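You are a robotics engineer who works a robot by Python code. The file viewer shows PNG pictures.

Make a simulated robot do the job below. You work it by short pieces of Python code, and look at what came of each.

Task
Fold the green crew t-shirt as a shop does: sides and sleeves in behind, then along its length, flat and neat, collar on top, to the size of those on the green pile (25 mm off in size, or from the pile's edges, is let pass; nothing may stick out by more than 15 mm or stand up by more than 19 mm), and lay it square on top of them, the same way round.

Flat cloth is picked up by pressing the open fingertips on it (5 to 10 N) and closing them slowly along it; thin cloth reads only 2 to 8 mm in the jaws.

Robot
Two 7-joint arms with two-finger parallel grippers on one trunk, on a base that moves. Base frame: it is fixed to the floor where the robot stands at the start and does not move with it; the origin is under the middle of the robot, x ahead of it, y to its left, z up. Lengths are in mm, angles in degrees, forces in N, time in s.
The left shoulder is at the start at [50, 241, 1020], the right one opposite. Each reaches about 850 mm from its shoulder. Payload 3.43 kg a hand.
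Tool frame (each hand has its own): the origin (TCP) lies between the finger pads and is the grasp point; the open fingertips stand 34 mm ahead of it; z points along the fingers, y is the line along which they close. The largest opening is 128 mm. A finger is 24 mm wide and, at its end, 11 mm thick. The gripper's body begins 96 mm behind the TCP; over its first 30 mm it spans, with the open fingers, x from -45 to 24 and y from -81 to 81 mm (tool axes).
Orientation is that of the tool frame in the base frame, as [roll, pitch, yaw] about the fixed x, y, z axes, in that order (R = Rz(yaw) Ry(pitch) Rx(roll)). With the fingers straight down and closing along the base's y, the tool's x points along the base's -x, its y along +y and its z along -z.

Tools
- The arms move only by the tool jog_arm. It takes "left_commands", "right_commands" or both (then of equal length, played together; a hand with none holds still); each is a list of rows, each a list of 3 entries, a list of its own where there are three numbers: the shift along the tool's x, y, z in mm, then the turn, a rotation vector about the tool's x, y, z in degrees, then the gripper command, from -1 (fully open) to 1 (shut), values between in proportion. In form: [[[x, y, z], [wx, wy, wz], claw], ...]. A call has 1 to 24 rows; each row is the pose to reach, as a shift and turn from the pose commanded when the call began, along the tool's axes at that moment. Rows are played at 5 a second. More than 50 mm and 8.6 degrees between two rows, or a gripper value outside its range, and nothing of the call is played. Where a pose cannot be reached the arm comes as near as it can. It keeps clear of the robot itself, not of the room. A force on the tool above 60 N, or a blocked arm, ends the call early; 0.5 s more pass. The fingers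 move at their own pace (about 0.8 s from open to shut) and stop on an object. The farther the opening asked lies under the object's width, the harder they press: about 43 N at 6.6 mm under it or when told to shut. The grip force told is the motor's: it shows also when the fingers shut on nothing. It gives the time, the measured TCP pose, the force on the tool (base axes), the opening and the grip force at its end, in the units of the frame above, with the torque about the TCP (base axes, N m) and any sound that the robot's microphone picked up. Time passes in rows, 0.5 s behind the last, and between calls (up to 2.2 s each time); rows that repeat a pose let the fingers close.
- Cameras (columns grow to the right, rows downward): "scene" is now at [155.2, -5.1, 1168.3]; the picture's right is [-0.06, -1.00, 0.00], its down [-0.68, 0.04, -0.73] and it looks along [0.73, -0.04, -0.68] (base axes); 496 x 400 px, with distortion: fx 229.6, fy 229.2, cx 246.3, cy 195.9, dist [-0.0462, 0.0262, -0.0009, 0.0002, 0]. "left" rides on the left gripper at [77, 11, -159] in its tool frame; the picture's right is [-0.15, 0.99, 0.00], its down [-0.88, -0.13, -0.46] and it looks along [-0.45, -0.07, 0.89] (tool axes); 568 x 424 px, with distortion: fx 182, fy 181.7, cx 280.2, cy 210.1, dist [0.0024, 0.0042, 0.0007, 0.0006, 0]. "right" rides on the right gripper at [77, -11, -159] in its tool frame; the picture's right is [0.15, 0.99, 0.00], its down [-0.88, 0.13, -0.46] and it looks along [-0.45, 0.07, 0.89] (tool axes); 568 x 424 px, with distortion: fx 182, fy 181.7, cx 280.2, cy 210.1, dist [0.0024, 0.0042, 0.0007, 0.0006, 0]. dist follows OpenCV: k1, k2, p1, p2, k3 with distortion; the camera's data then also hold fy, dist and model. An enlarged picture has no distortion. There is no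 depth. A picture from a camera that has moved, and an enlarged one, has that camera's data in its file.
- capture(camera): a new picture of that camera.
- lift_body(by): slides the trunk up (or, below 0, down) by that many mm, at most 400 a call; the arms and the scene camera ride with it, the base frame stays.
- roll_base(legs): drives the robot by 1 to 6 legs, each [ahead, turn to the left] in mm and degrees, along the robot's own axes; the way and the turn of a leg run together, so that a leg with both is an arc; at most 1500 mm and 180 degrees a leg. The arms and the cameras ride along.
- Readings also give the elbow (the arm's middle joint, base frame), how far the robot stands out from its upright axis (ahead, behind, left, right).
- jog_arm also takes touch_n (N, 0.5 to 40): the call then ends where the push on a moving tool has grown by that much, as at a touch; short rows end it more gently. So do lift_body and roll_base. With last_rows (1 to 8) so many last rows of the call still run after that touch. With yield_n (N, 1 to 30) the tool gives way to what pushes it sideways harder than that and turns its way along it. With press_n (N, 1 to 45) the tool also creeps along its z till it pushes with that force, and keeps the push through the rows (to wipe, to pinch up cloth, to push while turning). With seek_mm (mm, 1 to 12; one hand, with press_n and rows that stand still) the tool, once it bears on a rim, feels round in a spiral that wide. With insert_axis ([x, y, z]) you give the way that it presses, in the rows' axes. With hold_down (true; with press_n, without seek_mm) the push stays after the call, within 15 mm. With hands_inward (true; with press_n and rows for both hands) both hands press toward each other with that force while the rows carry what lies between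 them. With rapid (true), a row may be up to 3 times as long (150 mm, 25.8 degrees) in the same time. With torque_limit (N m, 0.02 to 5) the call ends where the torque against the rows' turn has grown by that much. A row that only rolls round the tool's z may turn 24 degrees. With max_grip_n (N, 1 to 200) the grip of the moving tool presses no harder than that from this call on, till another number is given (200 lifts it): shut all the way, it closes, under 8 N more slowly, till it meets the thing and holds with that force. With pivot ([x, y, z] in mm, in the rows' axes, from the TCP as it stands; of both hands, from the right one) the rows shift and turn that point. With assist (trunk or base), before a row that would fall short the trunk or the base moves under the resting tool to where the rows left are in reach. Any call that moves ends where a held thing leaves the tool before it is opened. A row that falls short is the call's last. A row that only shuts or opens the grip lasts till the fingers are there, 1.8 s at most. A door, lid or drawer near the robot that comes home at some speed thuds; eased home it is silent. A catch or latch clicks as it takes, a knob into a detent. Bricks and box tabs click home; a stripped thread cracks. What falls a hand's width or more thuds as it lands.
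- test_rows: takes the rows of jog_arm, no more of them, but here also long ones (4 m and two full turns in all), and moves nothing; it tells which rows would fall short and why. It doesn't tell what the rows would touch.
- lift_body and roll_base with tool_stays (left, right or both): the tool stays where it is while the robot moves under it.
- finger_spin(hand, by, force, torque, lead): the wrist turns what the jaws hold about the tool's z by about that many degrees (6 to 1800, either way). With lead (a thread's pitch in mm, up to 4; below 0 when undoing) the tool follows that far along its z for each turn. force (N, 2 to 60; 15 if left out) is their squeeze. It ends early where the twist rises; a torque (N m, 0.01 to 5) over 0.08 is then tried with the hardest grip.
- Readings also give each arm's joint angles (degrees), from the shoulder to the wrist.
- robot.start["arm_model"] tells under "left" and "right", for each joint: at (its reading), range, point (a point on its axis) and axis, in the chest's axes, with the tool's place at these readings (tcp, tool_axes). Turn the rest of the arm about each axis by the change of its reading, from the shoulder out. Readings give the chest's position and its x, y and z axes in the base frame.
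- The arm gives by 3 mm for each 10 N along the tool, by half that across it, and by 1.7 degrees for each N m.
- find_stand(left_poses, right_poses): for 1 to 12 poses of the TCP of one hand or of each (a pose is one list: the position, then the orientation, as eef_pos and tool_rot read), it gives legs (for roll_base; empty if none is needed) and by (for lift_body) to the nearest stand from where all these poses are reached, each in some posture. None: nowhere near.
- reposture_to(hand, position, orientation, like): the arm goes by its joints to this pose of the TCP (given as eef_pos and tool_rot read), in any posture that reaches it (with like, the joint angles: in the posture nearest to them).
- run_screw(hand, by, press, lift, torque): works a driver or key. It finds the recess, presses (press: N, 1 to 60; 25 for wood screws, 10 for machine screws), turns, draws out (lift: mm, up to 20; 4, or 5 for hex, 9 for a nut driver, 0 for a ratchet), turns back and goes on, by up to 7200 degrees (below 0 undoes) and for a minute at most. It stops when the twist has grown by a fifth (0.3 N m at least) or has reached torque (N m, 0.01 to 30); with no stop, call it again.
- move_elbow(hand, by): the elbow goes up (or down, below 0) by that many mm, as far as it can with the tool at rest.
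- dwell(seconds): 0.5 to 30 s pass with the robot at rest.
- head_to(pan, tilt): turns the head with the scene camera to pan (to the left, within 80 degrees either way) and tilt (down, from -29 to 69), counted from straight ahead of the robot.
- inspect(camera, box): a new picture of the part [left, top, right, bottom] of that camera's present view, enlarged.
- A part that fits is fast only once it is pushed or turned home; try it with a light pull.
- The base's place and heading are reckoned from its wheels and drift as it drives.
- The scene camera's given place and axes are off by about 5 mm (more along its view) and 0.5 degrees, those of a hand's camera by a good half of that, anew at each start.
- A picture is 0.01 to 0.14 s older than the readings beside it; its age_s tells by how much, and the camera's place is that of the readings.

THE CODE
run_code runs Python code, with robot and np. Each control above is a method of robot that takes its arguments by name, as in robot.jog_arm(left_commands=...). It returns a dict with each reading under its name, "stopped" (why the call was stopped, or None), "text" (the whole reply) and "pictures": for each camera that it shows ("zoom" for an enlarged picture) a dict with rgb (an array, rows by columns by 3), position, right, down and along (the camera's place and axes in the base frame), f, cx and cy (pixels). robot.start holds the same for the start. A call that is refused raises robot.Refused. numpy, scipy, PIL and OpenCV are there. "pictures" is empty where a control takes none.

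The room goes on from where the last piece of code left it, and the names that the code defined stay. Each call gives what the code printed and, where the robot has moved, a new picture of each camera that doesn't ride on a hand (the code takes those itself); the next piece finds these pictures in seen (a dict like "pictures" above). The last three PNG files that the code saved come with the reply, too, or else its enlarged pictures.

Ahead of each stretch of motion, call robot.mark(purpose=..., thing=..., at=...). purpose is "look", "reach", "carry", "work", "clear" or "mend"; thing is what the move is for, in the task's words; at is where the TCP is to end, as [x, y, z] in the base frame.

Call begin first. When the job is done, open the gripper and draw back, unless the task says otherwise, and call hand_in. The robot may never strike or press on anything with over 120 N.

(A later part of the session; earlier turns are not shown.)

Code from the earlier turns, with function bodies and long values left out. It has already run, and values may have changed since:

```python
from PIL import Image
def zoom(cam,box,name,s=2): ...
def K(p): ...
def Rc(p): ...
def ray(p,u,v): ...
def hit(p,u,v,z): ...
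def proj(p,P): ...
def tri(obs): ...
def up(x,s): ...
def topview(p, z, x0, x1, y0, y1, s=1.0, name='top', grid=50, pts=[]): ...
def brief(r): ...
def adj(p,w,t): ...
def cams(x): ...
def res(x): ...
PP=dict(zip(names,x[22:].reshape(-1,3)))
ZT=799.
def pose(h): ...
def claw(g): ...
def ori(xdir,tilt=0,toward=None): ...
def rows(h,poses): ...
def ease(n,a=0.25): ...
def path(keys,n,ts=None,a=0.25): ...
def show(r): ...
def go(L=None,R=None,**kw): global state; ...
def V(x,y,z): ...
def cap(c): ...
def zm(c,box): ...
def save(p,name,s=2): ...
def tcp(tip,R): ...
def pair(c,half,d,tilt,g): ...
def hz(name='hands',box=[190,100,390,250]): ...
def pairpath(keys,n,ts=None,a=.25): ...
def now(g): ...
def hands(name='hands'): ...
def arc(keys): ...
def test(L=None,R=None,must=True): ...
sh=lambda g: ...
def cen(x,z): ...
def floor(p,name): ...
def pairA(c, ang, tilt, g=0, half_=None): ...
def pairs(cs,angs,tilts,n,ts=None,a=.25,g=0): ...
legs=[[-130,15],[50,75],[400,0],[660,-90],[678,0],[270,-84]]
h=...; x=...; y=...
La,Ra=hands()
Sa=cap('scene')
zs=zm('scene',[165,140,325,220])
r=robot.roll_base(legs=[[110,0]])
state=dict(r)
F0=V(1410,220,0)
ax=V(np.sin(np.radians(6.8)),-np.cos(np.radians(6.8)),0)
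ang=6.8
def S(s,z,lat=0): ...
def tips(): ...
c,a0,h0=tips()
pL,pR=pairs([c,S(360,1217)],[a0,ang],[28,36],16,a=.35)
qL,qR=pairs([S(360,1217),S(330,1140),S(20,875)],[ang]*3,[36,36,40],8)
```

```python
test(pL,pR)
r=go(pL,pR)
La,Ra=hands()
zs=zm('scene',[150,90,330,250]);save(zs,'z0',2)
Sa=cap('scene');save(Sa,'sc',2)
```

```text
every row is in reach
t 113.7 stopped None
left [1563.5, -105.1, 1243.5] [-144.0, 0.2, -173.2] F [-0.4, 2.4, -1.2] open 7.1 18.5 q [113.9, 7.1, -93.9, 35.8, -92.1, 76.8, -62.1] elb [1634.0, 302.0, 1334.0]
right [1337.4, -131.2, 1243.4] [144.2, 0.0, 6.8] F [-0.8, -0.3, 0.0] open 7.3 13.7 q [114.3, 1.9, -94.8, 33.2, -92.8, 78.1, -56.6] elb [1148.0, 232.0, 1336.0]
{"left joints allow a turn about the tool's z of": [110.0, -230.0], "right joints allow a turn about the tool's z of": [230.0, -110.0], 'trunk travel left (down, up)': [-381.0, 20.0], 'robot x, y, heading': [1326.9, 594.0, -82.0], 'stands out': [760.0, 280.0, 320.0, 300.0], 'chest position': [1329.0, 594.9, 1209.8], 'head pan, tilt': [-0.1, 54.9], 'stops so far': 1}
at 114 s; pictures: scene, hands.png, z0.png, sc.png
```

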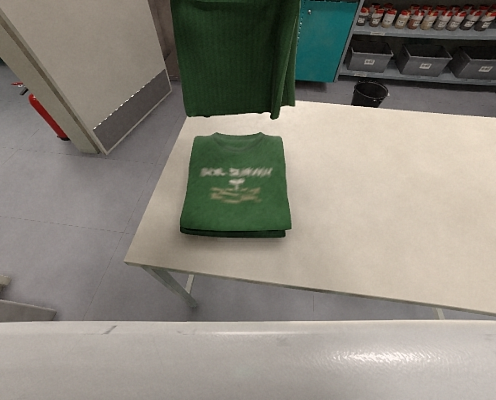

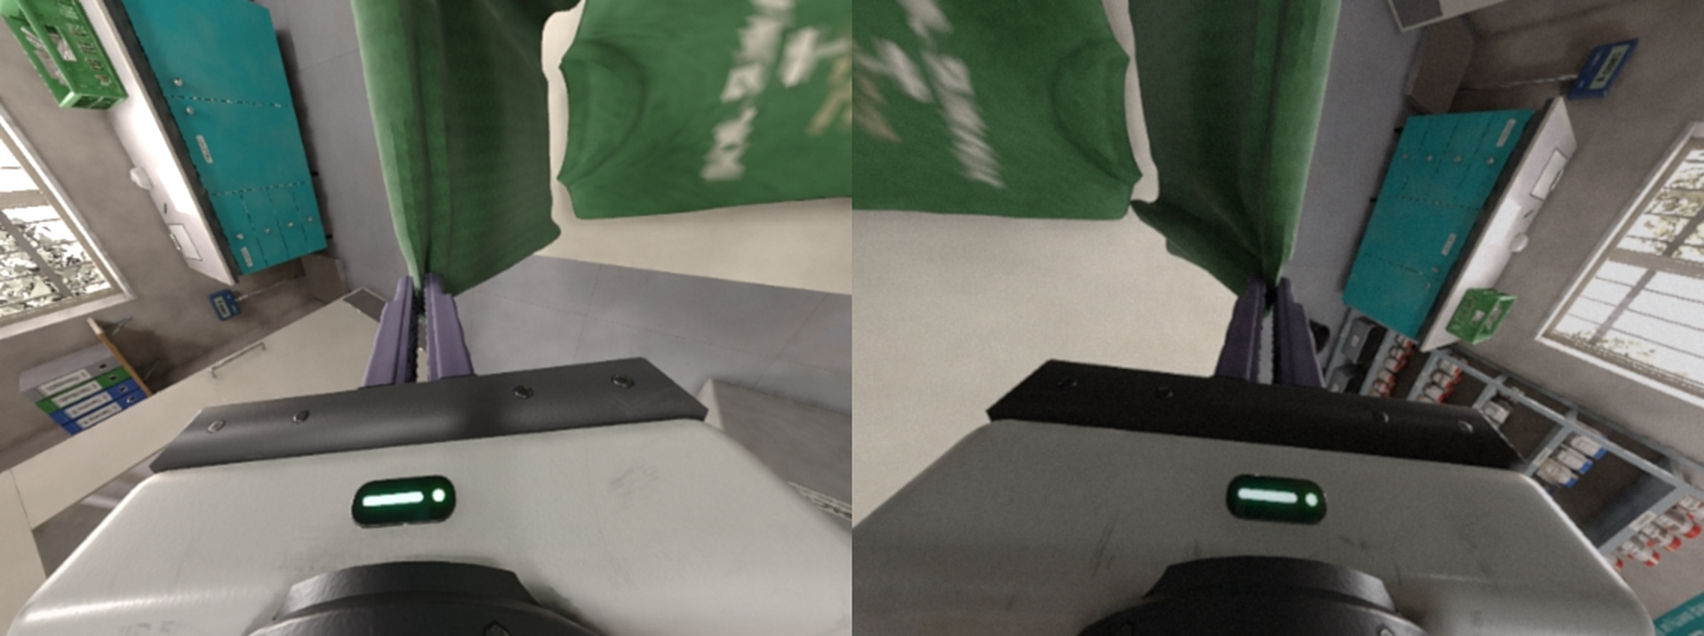

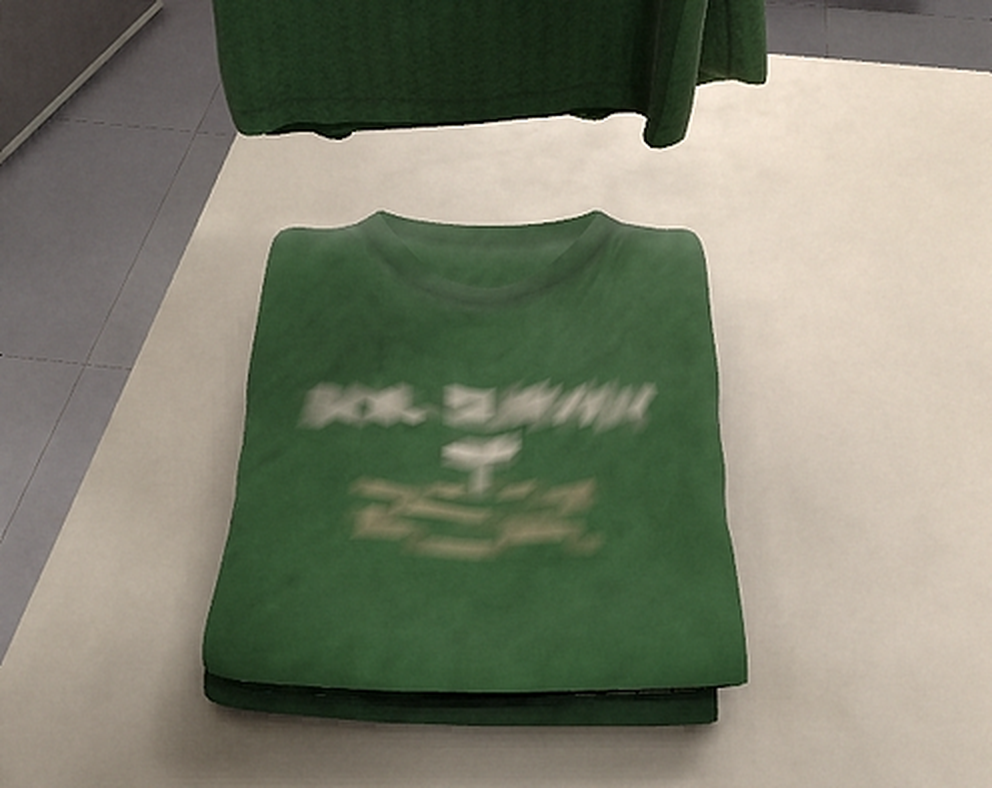

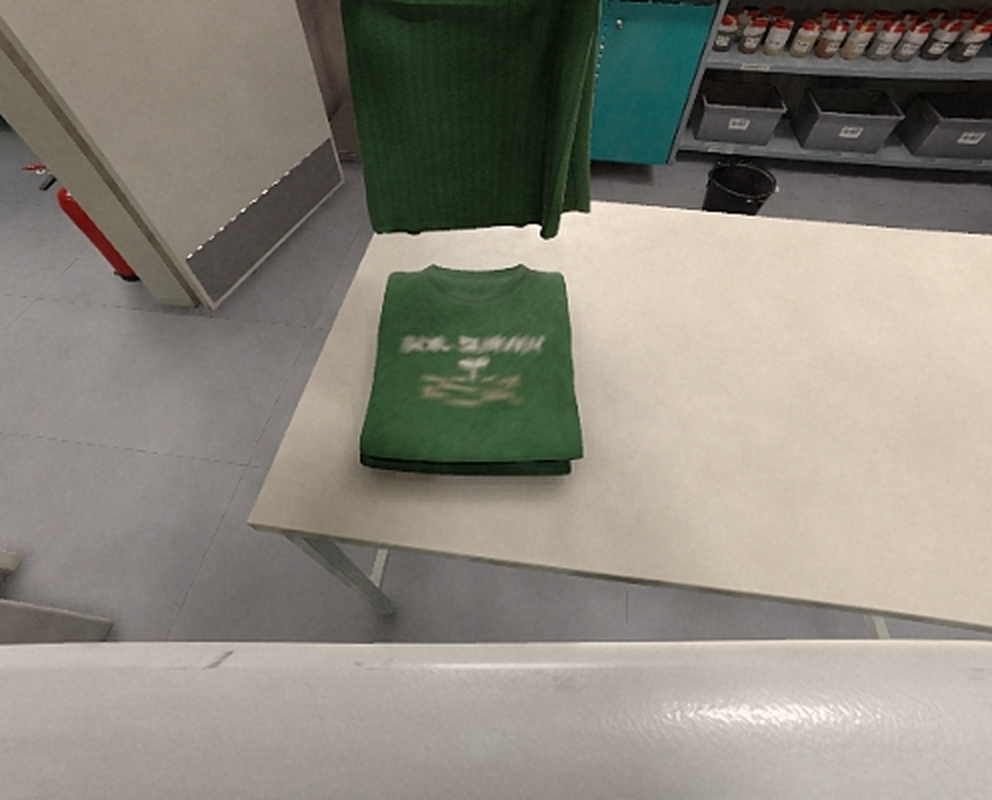

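```python
lt=V(-ax[1],ax[0],0)
def loc(P): return np.array([(P-F0)@ax,(P-F0)@lt,P[2]]).round(1)
def localcam(p):
    M=np.array([ax,lt,[0,0,1.]]);q=dict(p);q['position']=M@(p['position']-F0)
    for a in('right','down','along'): q[a]=M@p[a]
    return q
zP=zs;LP,RP=La,Ra
U=lambda p,a,b,s:(p,up(a,s),up(b,s))
for n,o in dict(cL=[U(zs,380,211,2),U(La,558,179,1.5),U(Ra,1126-852,55,1.5)],cR=[U(zs,597,211,2),U(La,559,63,1.5),U(Ra,1142-852,176,1.5)],
   shL=[U(zs,275,233,2),U(La,578,217,1.5)],shR=[U(zs,698,234,2),U(Ra,1125-852,216,1.5)],
   hemL=[U(zs,243,134,2),U(La,560,234,1.5)],hemR=[U(zs,655,148,2),U(Ra,1131-852,203,1.5)],
   stem=[U(zs,482,452,2),U(La,800,60,1.5),U(Ra,888-852,55,1.5)]).items():
    P,e=tri(o);print(n,loc(P),np.round(e,1))
for n,(a,b,z) in dict(fL=(203,665,845),fR=(747,683,843),fM=(480,692,845),bR=(717,721,805),bL=(205,695,808),bM=(480,725,805)).items(): print(n,loc(hit(zs,up(a,2),up(b,2),z)))
topview(localcam(zs),848,-60,420,-200,200,2,'p');
print(loc(zs['position']))
```

```text
cL [350.   76.8 842.8] [0.2 0.7 0.7]
cR [361.4 -68.9 837. ] [0.4 0.7 1. ]
shL [314.7 137.3 852.9] [2.7 2.7]
shR [ 329.3 -132.4  846.5] [2.1 2.1]
hemL [325.9 146.9 919.4] [2. 2.]
hemR [326.4 -99.5 915.3] [0.2 0.2]
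stem [140.3   1.3 854.2] [3.4 3.6 6.3]
fL [  8.7 131.1 845. ]
fR [   7.2 -139.5  843. ]
fM [ -2.2  -7.4 845. ]
bR [   3.5 -129.9  805. ]
bL [  9.7 138.9 808. ]
bM [ -2.   -6.2 805. ]
[-240.1  -33.2 1345.4]
at 114 s; pictures: p.png
```

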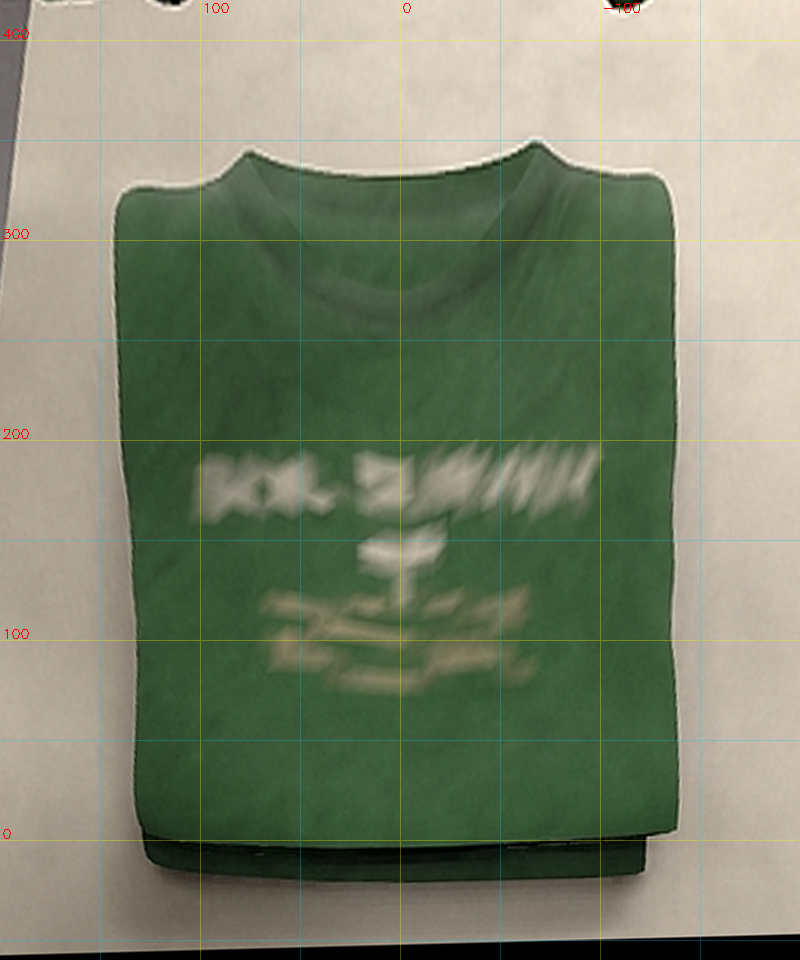

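```python
zl=localcam(zs)
def hits(p,a,b,s0):
    o,d=ray(p,up(a,2),up(b,2));return (o+d*(s0-o[0])/d[0]).round()
for s0 in(360,380,400): print(s0,[hits(zl,a,b,s0).tolist() for a,b in[(340,138),(595,119),(765,82),(700,82),(243,134),(685,140)]])
z2=zm('scene',[165,0,315,130]);save(z2,'z0',2)
a=zm('left',[220,0,420,210]);b=zm('right',[160,0,360,210])
Image.fromarray(np.hstack([a['rgb'],b['rgb']])).resize((1704,636),Image.LANCZOS).save('hz.png')
```

```text
360 [[360.0, 98.0, 892.0], [360.0, -64.0, 910.0], [360.0, -165.0, 939.0], [360.0, -126.0, 938.0], [360.0, 160.0, 894.0], [360.0, -122.0, 896.0]]
380 [[380.0, 103.0, 877.0], [380.0, -65.0, 896.0], [380.0, -169.0, 925.0], [380.0, -129.0, 924.0], [380.0, 166.0, 879.0], [380.0, -125.0, 881.0]]
400 [[400.0, 107.0, 862.0], [400.0, -66.0, 881.0], [400.0, -173.0, 912.0], [400.0, -132.0, 911.0], [400.0, 173.0, 864.0], [400.0, -127.0, 866.0]]
at 114 s; pictures: z0.png, hz.png
```

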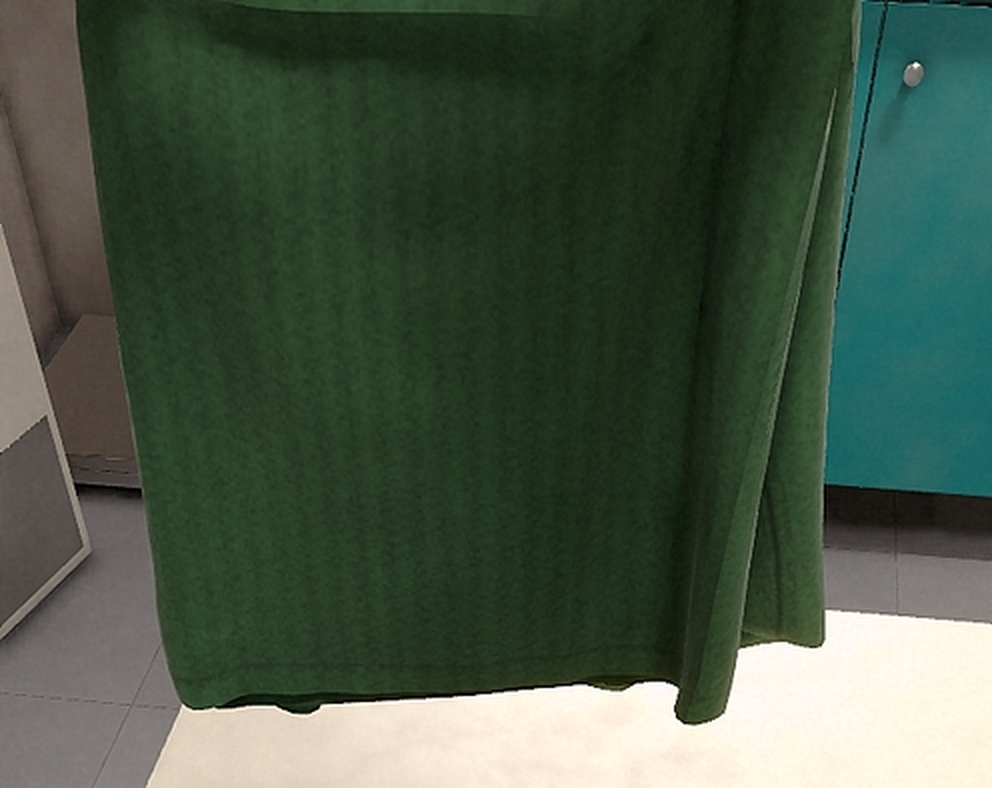

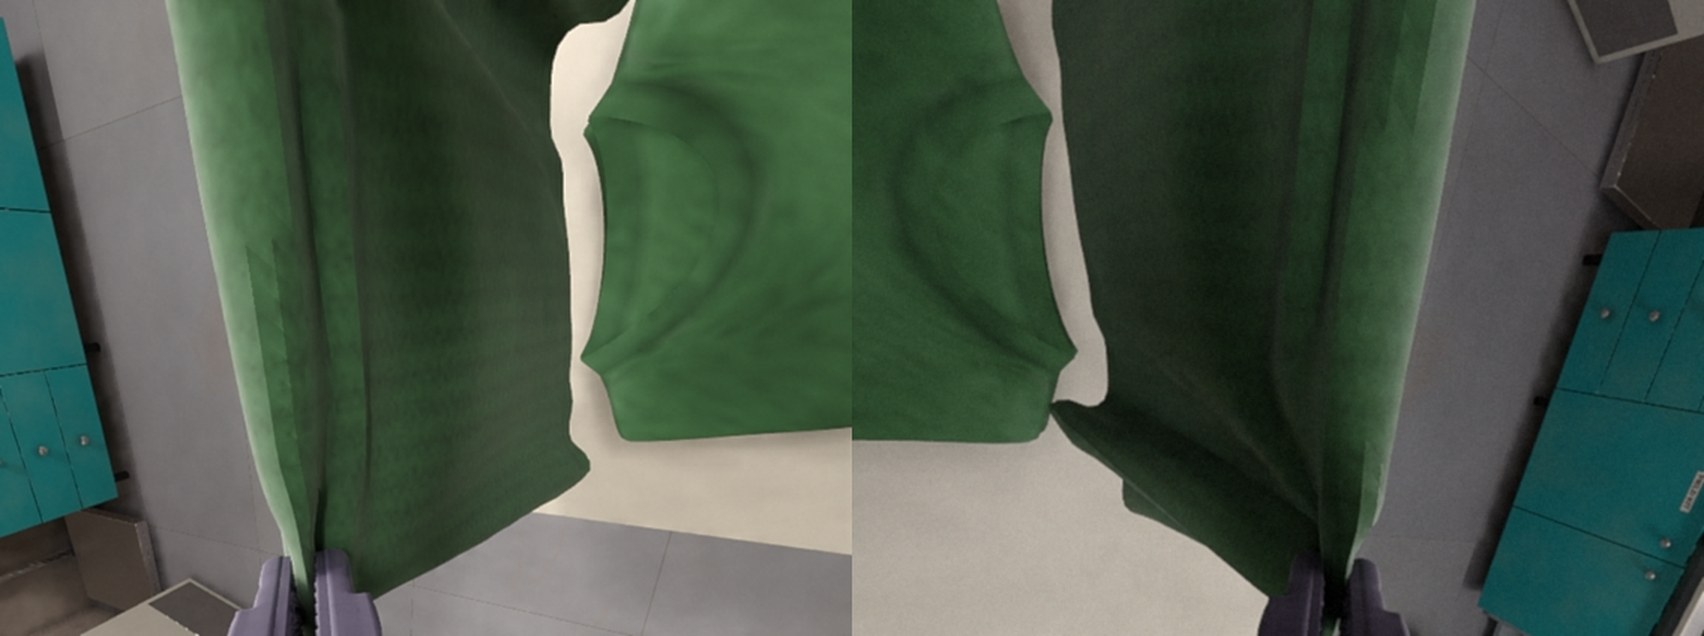

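```python
c,a0,h0=tips();print(loc(c),a0,h0)
for s1,z1,t1 in[(-70,1205,-30),(-70,1205,-20),(-60,1180,-30),(-60,1160,-35),(0,1205,-20)]:
    pL,pR=pairs([c,S(100,1217),S(s1,z1)],[a0,ang,ang],[36,5,t1],22,[0,.6,1],a=.3)
    print(s1,z1,t1);test(pL,pR,False)
```

```text
[ 360.5    0.2 1215.9] 6.560729891091023 113.84895478341205
-70 1205 -30
every row is in reach
-70 1205 -20
every row is in reach
-60 1180 -30
every row is in reach
-60 1160 -35
every row is in reach
0 1205 -20
every row is in reach
at 114 s; pictures: scene
```

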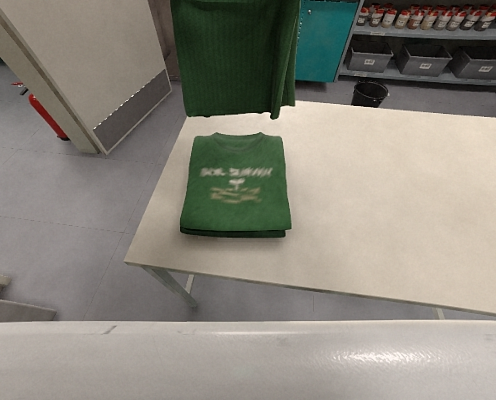

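```python
pL,pR=pairs([c,S(100,1217),S(-60,1205)],[a0,ang,ang],[36,5,-30],24,[0,.6,1],a=.3)
test(pL,pR)
robot.mark(purpose='mend',thing='green crew t-shirt, sleeve that swung out',at=pL[-1][0].round().tolist())
r=go(pL,pR)
La,Ra=hands()
Sa=cap('scene');save(Sa,'sc',2)
```

```text
every row is in reach
t 119.4 stopped None
left [1518.3, 276.3, 1235.1] [149.8, -0.1, -173.0] F [-1.0, 0.0, 0.2] open 7.0 17.5 q [128.9, 27.6, -104.6, 83.4, -30.3, 115.5, -29.6] elb [1732.0, 377.0, 1384.0]
right [1291.8, 248.0, 1234.2] [-150.1, 0.0, 6.8] F [-1.6, 1.5, 1.7] open 7.1 12.6 q [124.2, 21.5, -97.0, 81.0, -30.8, 113.0, -19.6] elb [1039.0, 254.0, 1374.0]
{"left joints allow a turn about the tool's z of": [140.0, -230.0], "right joints allow a turn about the tool's z of": [220.0, -150.0], 'trunk travel left (down, up)': [-381.0, 20.0], 'robot x, y, heading': [1326.9, 593.9, -82.0], 'stands out': [520.0, 280.0, 440.0, 400.0], 'chest position': [1329.0, 594.9, 1209.4], 'head pan, tilt': [-0.1, 54.9], 'stops so far': 1}
at 120 s; pictures: scene, hands.png, sc.png
```

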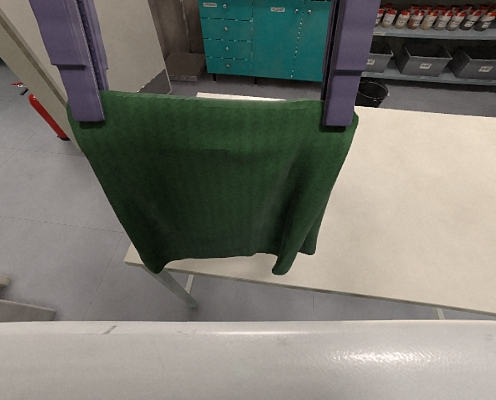

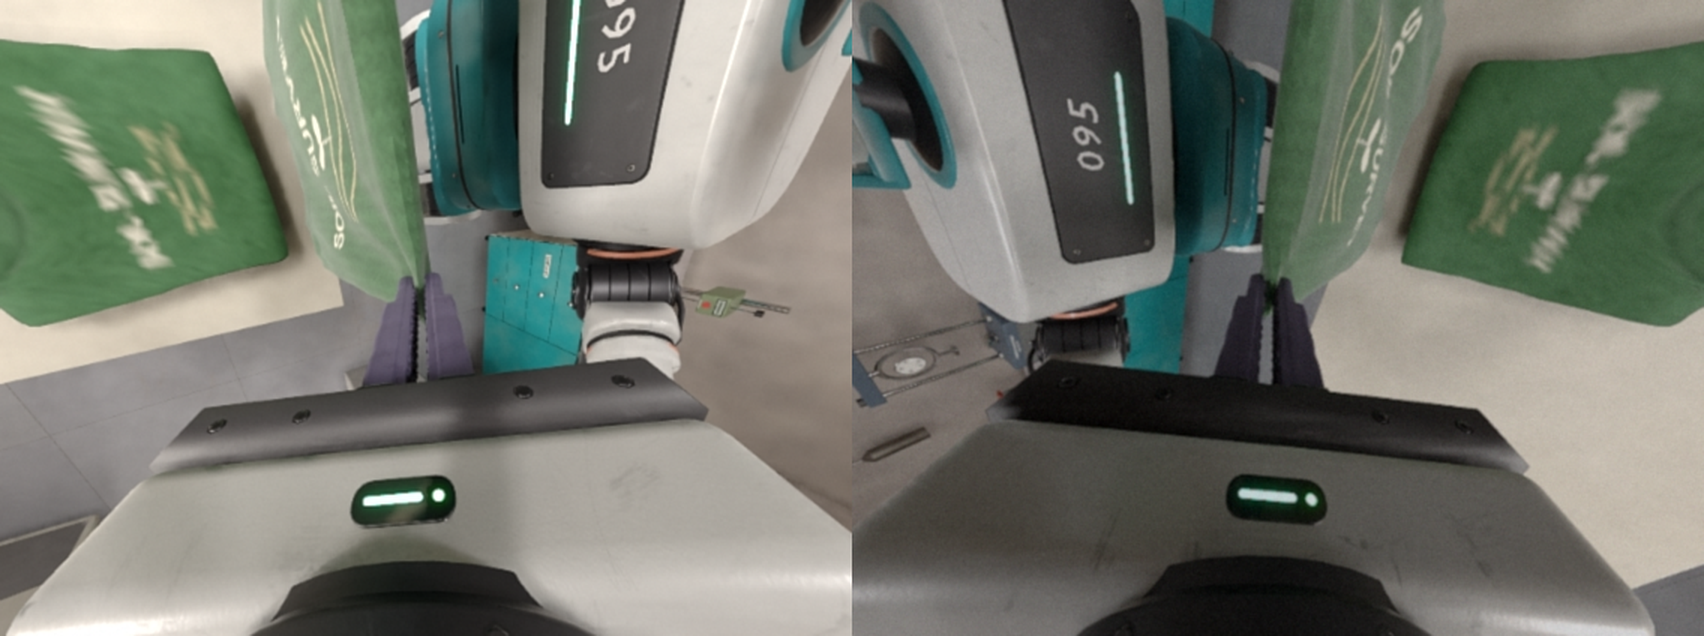

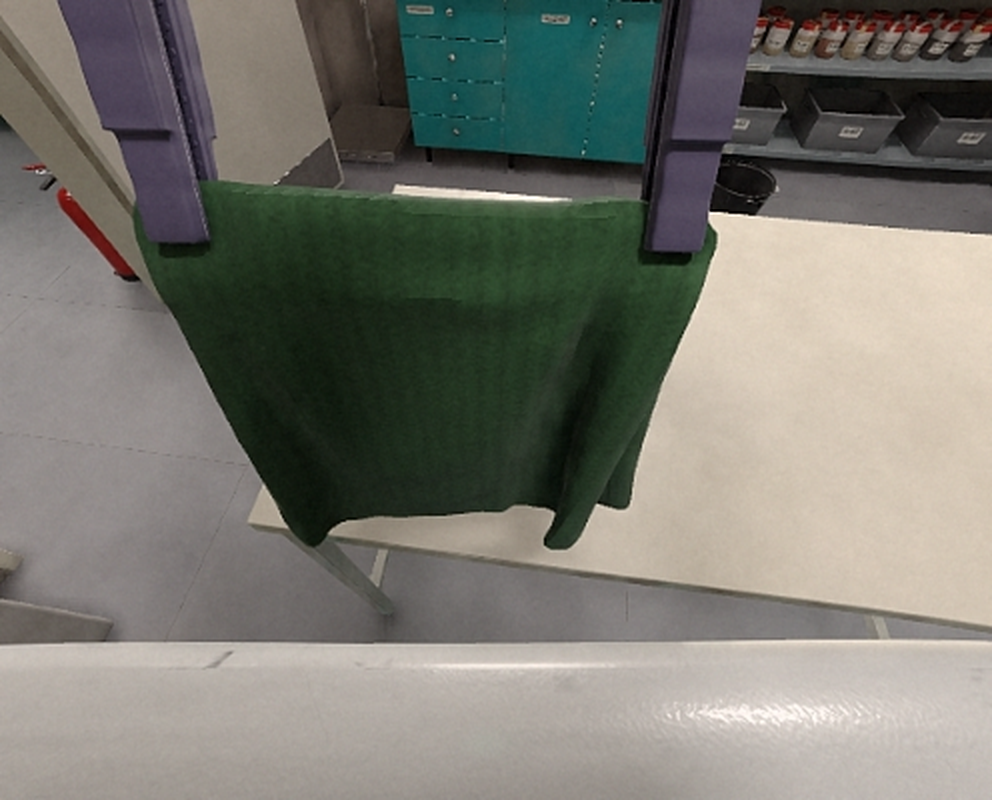

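```python
a=zm('left',[150,0,330,210]);b=zm('right',[250,0,430,210])
Image.fromarray(np.hstack([a['rgb'],b['rgb']])).resize((1704,636),Image.LANCZOS).save('hz.png')
z2=zm('scene',[250,170,350,290]);save(z2,'z0',2)
Sl=localcam(Sa)
for z in(895,905,915): print(z,[hit(Sl,up(a_,2),up(b_,2),z).round().tolist() for a_,b_ in[(630,506),(600,503),(560,548),(316,546),(430,512)]])
```

```text
895 [[-72.0, -172.0, 895.0], [-69.0, -142.0, 895.0], [-116.0, -98.0, 895.0], [-121.0, 139.0, 895.0], [-83.0, 31.0, 895.0]]
905 [[-76.0, -169.0, 905.0], [-73.0, -139.0, 905.0], [-119.0, -97.0, 905.0], [-124.0, 135.0, 905.0], [-87.0, 30.0, 905.0]]
915 [[-79.0, -166.0, 915.0], [-77.0, -137.0, 915.0], [-121.0, -95.0, 915.0], [-126.0, 131.0, 915.0], [-90.0, 28.0, 915.0]]
at 120 s; pictures: hz.png, z0.png
```

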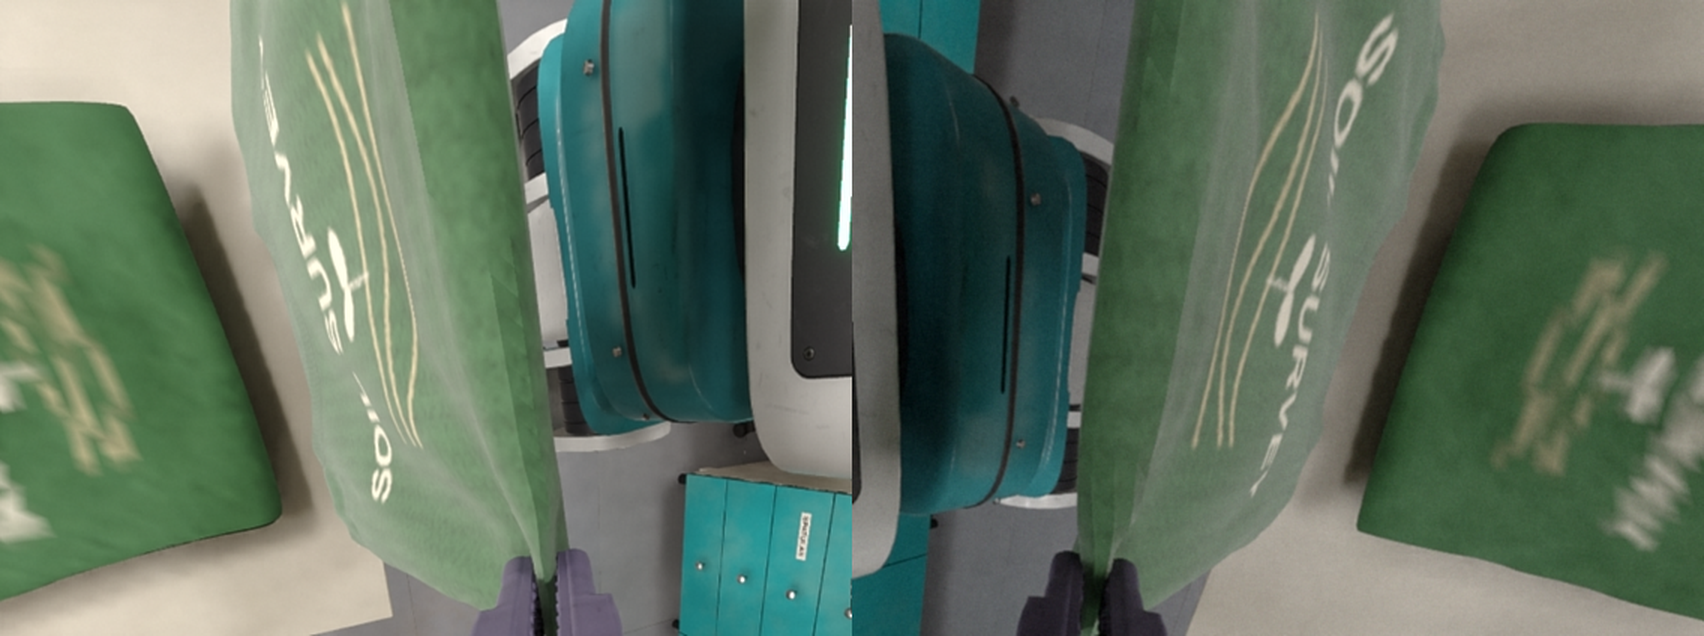

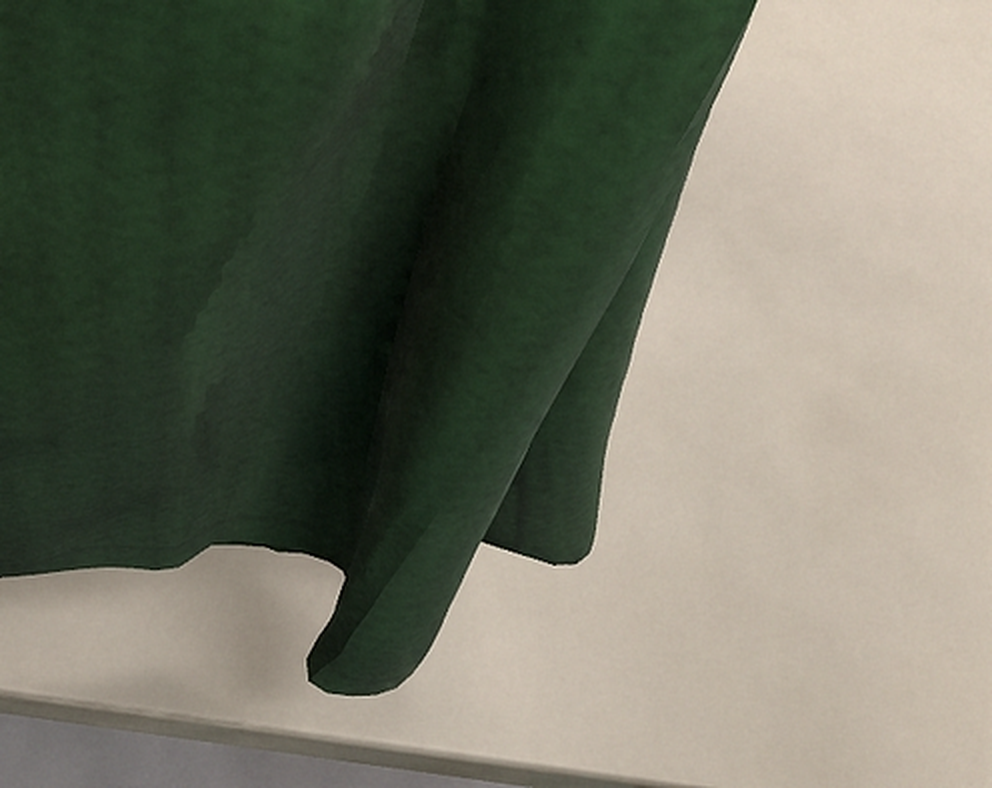

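```python
bx,by,bh=state['robot x, y, heading'];fw=V(np.cos(np.radians(bh)),np.sin(np.radians(bh)),0);lf=V(-fw[1],fw[0],0)
for n,o in dict(s1=[U(a,589,68,1.5),U(b,1020-852,443,1.5)],s2=[U(a,617,352,1.5),U(b,1036-852,200,1.5)],plant=[U(a,345,280,1.5),U(b,1295-852,285,1.5)],
  w1=[U(a,421,445,1.5),U(b,1316-852,20,1.5)]).items():
    P,e=tri(o);q=P-V(bx,by,0);print(n,round(q@fw),round(q@lf),round(P[2]),loc(P),np.round(e,1))
legs=[[-150,-98],[415,0],[80,90]]
x,y,h=state['robot x, y, heading']
for a_,t in legs:
    c=a_*np.sinc(np.radians(t)/2/np.pi);x+=c*np.cos(np.radians(h+t/2));y+=c*np.sin(np.radians(h+t/2));h+=t;print(round(x),round(y),h)
```

```text
s1 139 -74 1012 [-240.2 -109.  1012.3] [0.7 0.7]
s2 136 81 1008 [-246.8   45.8 1008.1] [0.6 0.6]
plant 343 31 1107 [ -39.    -0.2 1107.4] [1.2 1.2]
w1 339 96 1144 [ -44.1   64.3 1143.9] [0. 0.]
1414 694 -180.0
999 694 -180.0
948 643 -90.0
at 120 s; pictures: none, as the robot has not moved
```

```python
robot.mark(purpose='mend',thing='green crew t-shirt, to free table space to redo the flaps',at=[1060,310,1235])
r=robot.roll_base(legs=legs);state=dict(r);show(r)
La,Ra=hands()
Sa=cap('scene');save(Sa,'sc',2)
topview(Sa,ZT,400,1750,-500,500,0.8);
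```

```text
t 131.0 stopped None
left [1097.2, 291.8, 1234.9] [149.8, -0.2, 178.8] F [0.1, 0.4, -0.7] open 6.8 17.7 q [128.8, 27.7, -104.5, 83.6, -30.4, 115.4, -29.5] elb [1324.0, 361.0, 1383.0]
right [869.3, 295.8, 1233.4] [-150.0, 0.1, -1.4] F [-0.3, 1.5, 1.1] open 7.1 13.0 q [124.1, 21.5, -97.0, 81.1, -30.9, 112.9, -19.5] elb [620.0, 337.0, 1373.0]
{'trunk travel left (down, up)': [-381.0, 20.0], 'robot x, y, heading': [955.1, 633.9, -89.6], 'stands out': [520.0, 280.0, 440.0, 400.0], 'chest position': [955.2, 633.7, 1209.4], 'head pan, tilt': [-0.1, 54.9], 'stops so far': 1}
at 132 s; pictures: scene, hands.png, sc.png, top.png
```

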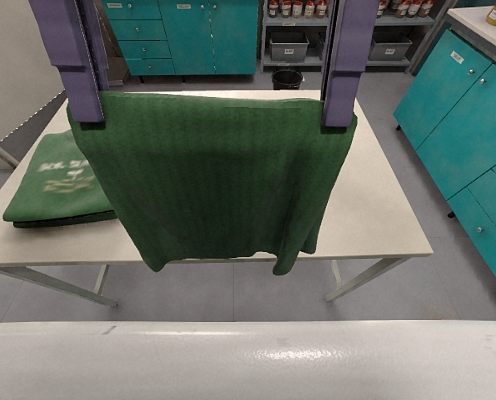

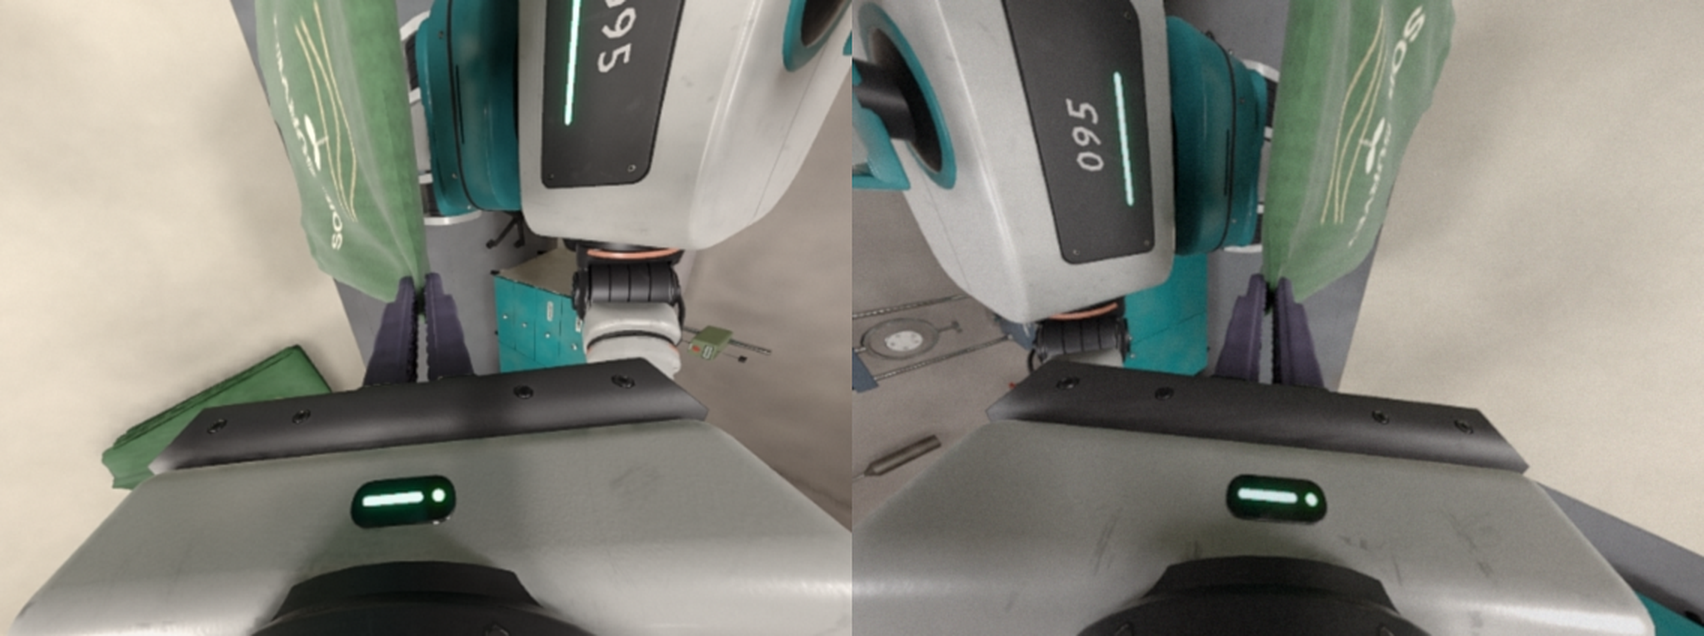

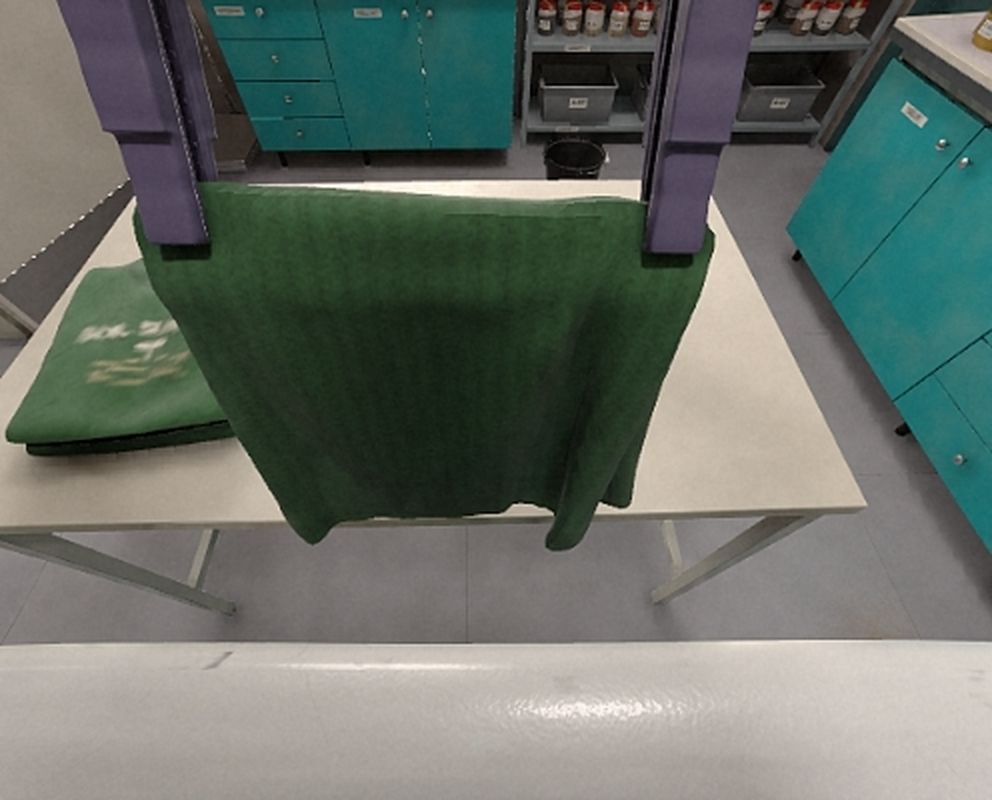

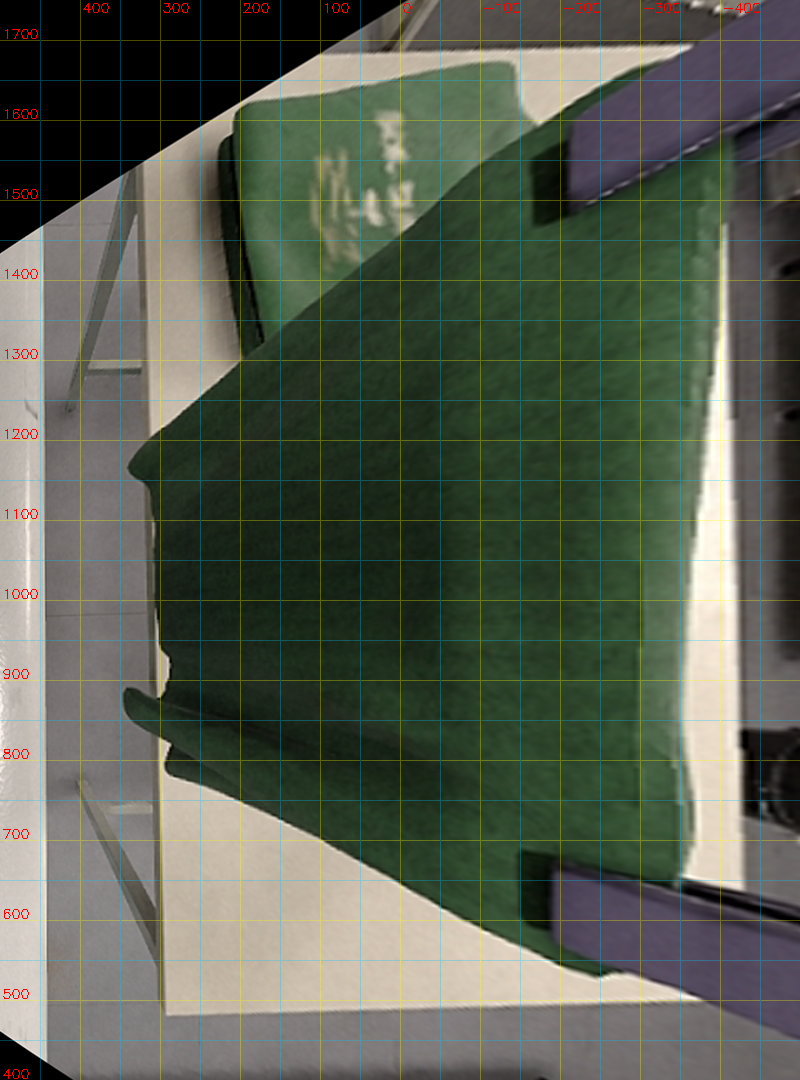

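```python
def frame(x,y,a):
    global F0,ax,lt,ang
    F0=V(x,y,0);ang=a;ax=V(np.sin(np.radians(a)),-np.cos(np.radians(a)),0);lt=V(-ax[1],ax[0],0)
e1=hit(Sa,up(866,2),up(506,2),ZT);e2=hit(Sa,up(5,2),up(526,2),ZT);print(e1,e2,np.degrees(np.arctan2(*(e2-e1)[1::-1])))
frame(980,e1[1]+(e2[1]-e1[1])*(980-e1[0])/(e2[0]-e1[0]),1.4);print(F0)
c,a0,h0=tips();print(loc(c),a0,h0)
cs=[c,S(-42,1170),S(-40,1095),S(-5,1068),S(130,945),S(250,828)]
d=np.r_[0,np.cumsum(np.linalg.norm(np.diff(cs,axis=0),axis=1))];d/=d[-1]
pL,pR=pairs(cs,[a0]+[ang]*5,[-30,-27,-25,-24,-14,-4],24,d,a=.15)
test(pL,pR)
r=go(pL,pR)
La,Ra=hands()
Sa=zm('scene',[130,110,350,320]);save(Sa,'sc',2)
topview(localcam(Sa),ZT+15,-130,330,-250,250,2);
```

```text
[482.69 293.3  799.  ] [1541.37  321.1   799.  ] 1.5042039814633634
[980.   306.36   0.  ]
[  -4.4    3.7 1204.7] -0.9796292319436308 113.91514333397568
every row is in reach
t 137.5 stopped None
left [1100.7, 57.2, 862.0] [176.2, 0.3, -178.5] F [-0.9, 1.7, 0.6] open 6.8 17.0 q [90.7, 13.0, -118.7, 53.3, -69.2, 71.1, -53.0] elb [1250.0, 279.0, 1204.0]
right [872.6, 51.7, 862.0] [-176.1, -0.1, 1.5] F [-1.0, 0.8, 0.8] open 7.1 12.0 q [87.1, 4.1, -113.4, 43.8, -72.1, 74.8, -54.3] elb [711.0, 274.0, 1186.0]
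{"left joints allow a turn about the tool's z of": [120.0, -230.0], "right joints allow a turn about the tool's z of": [230.0, -110.0], 'trunk travel left (down, up)': [-381.0, 20.0], 'robot x, y, heading': [955.1, 633.9, -89.5], 'stands out': [660.0, 280.0, 370.0, 320.0], 'chest position': [955.6, 633.9, 1210.3], 'head pan, tilt': [-0.1, 54.9], 'stops so far': 1}
at 138 s; pictures: scene, hands.png, sc.png, top.png
```

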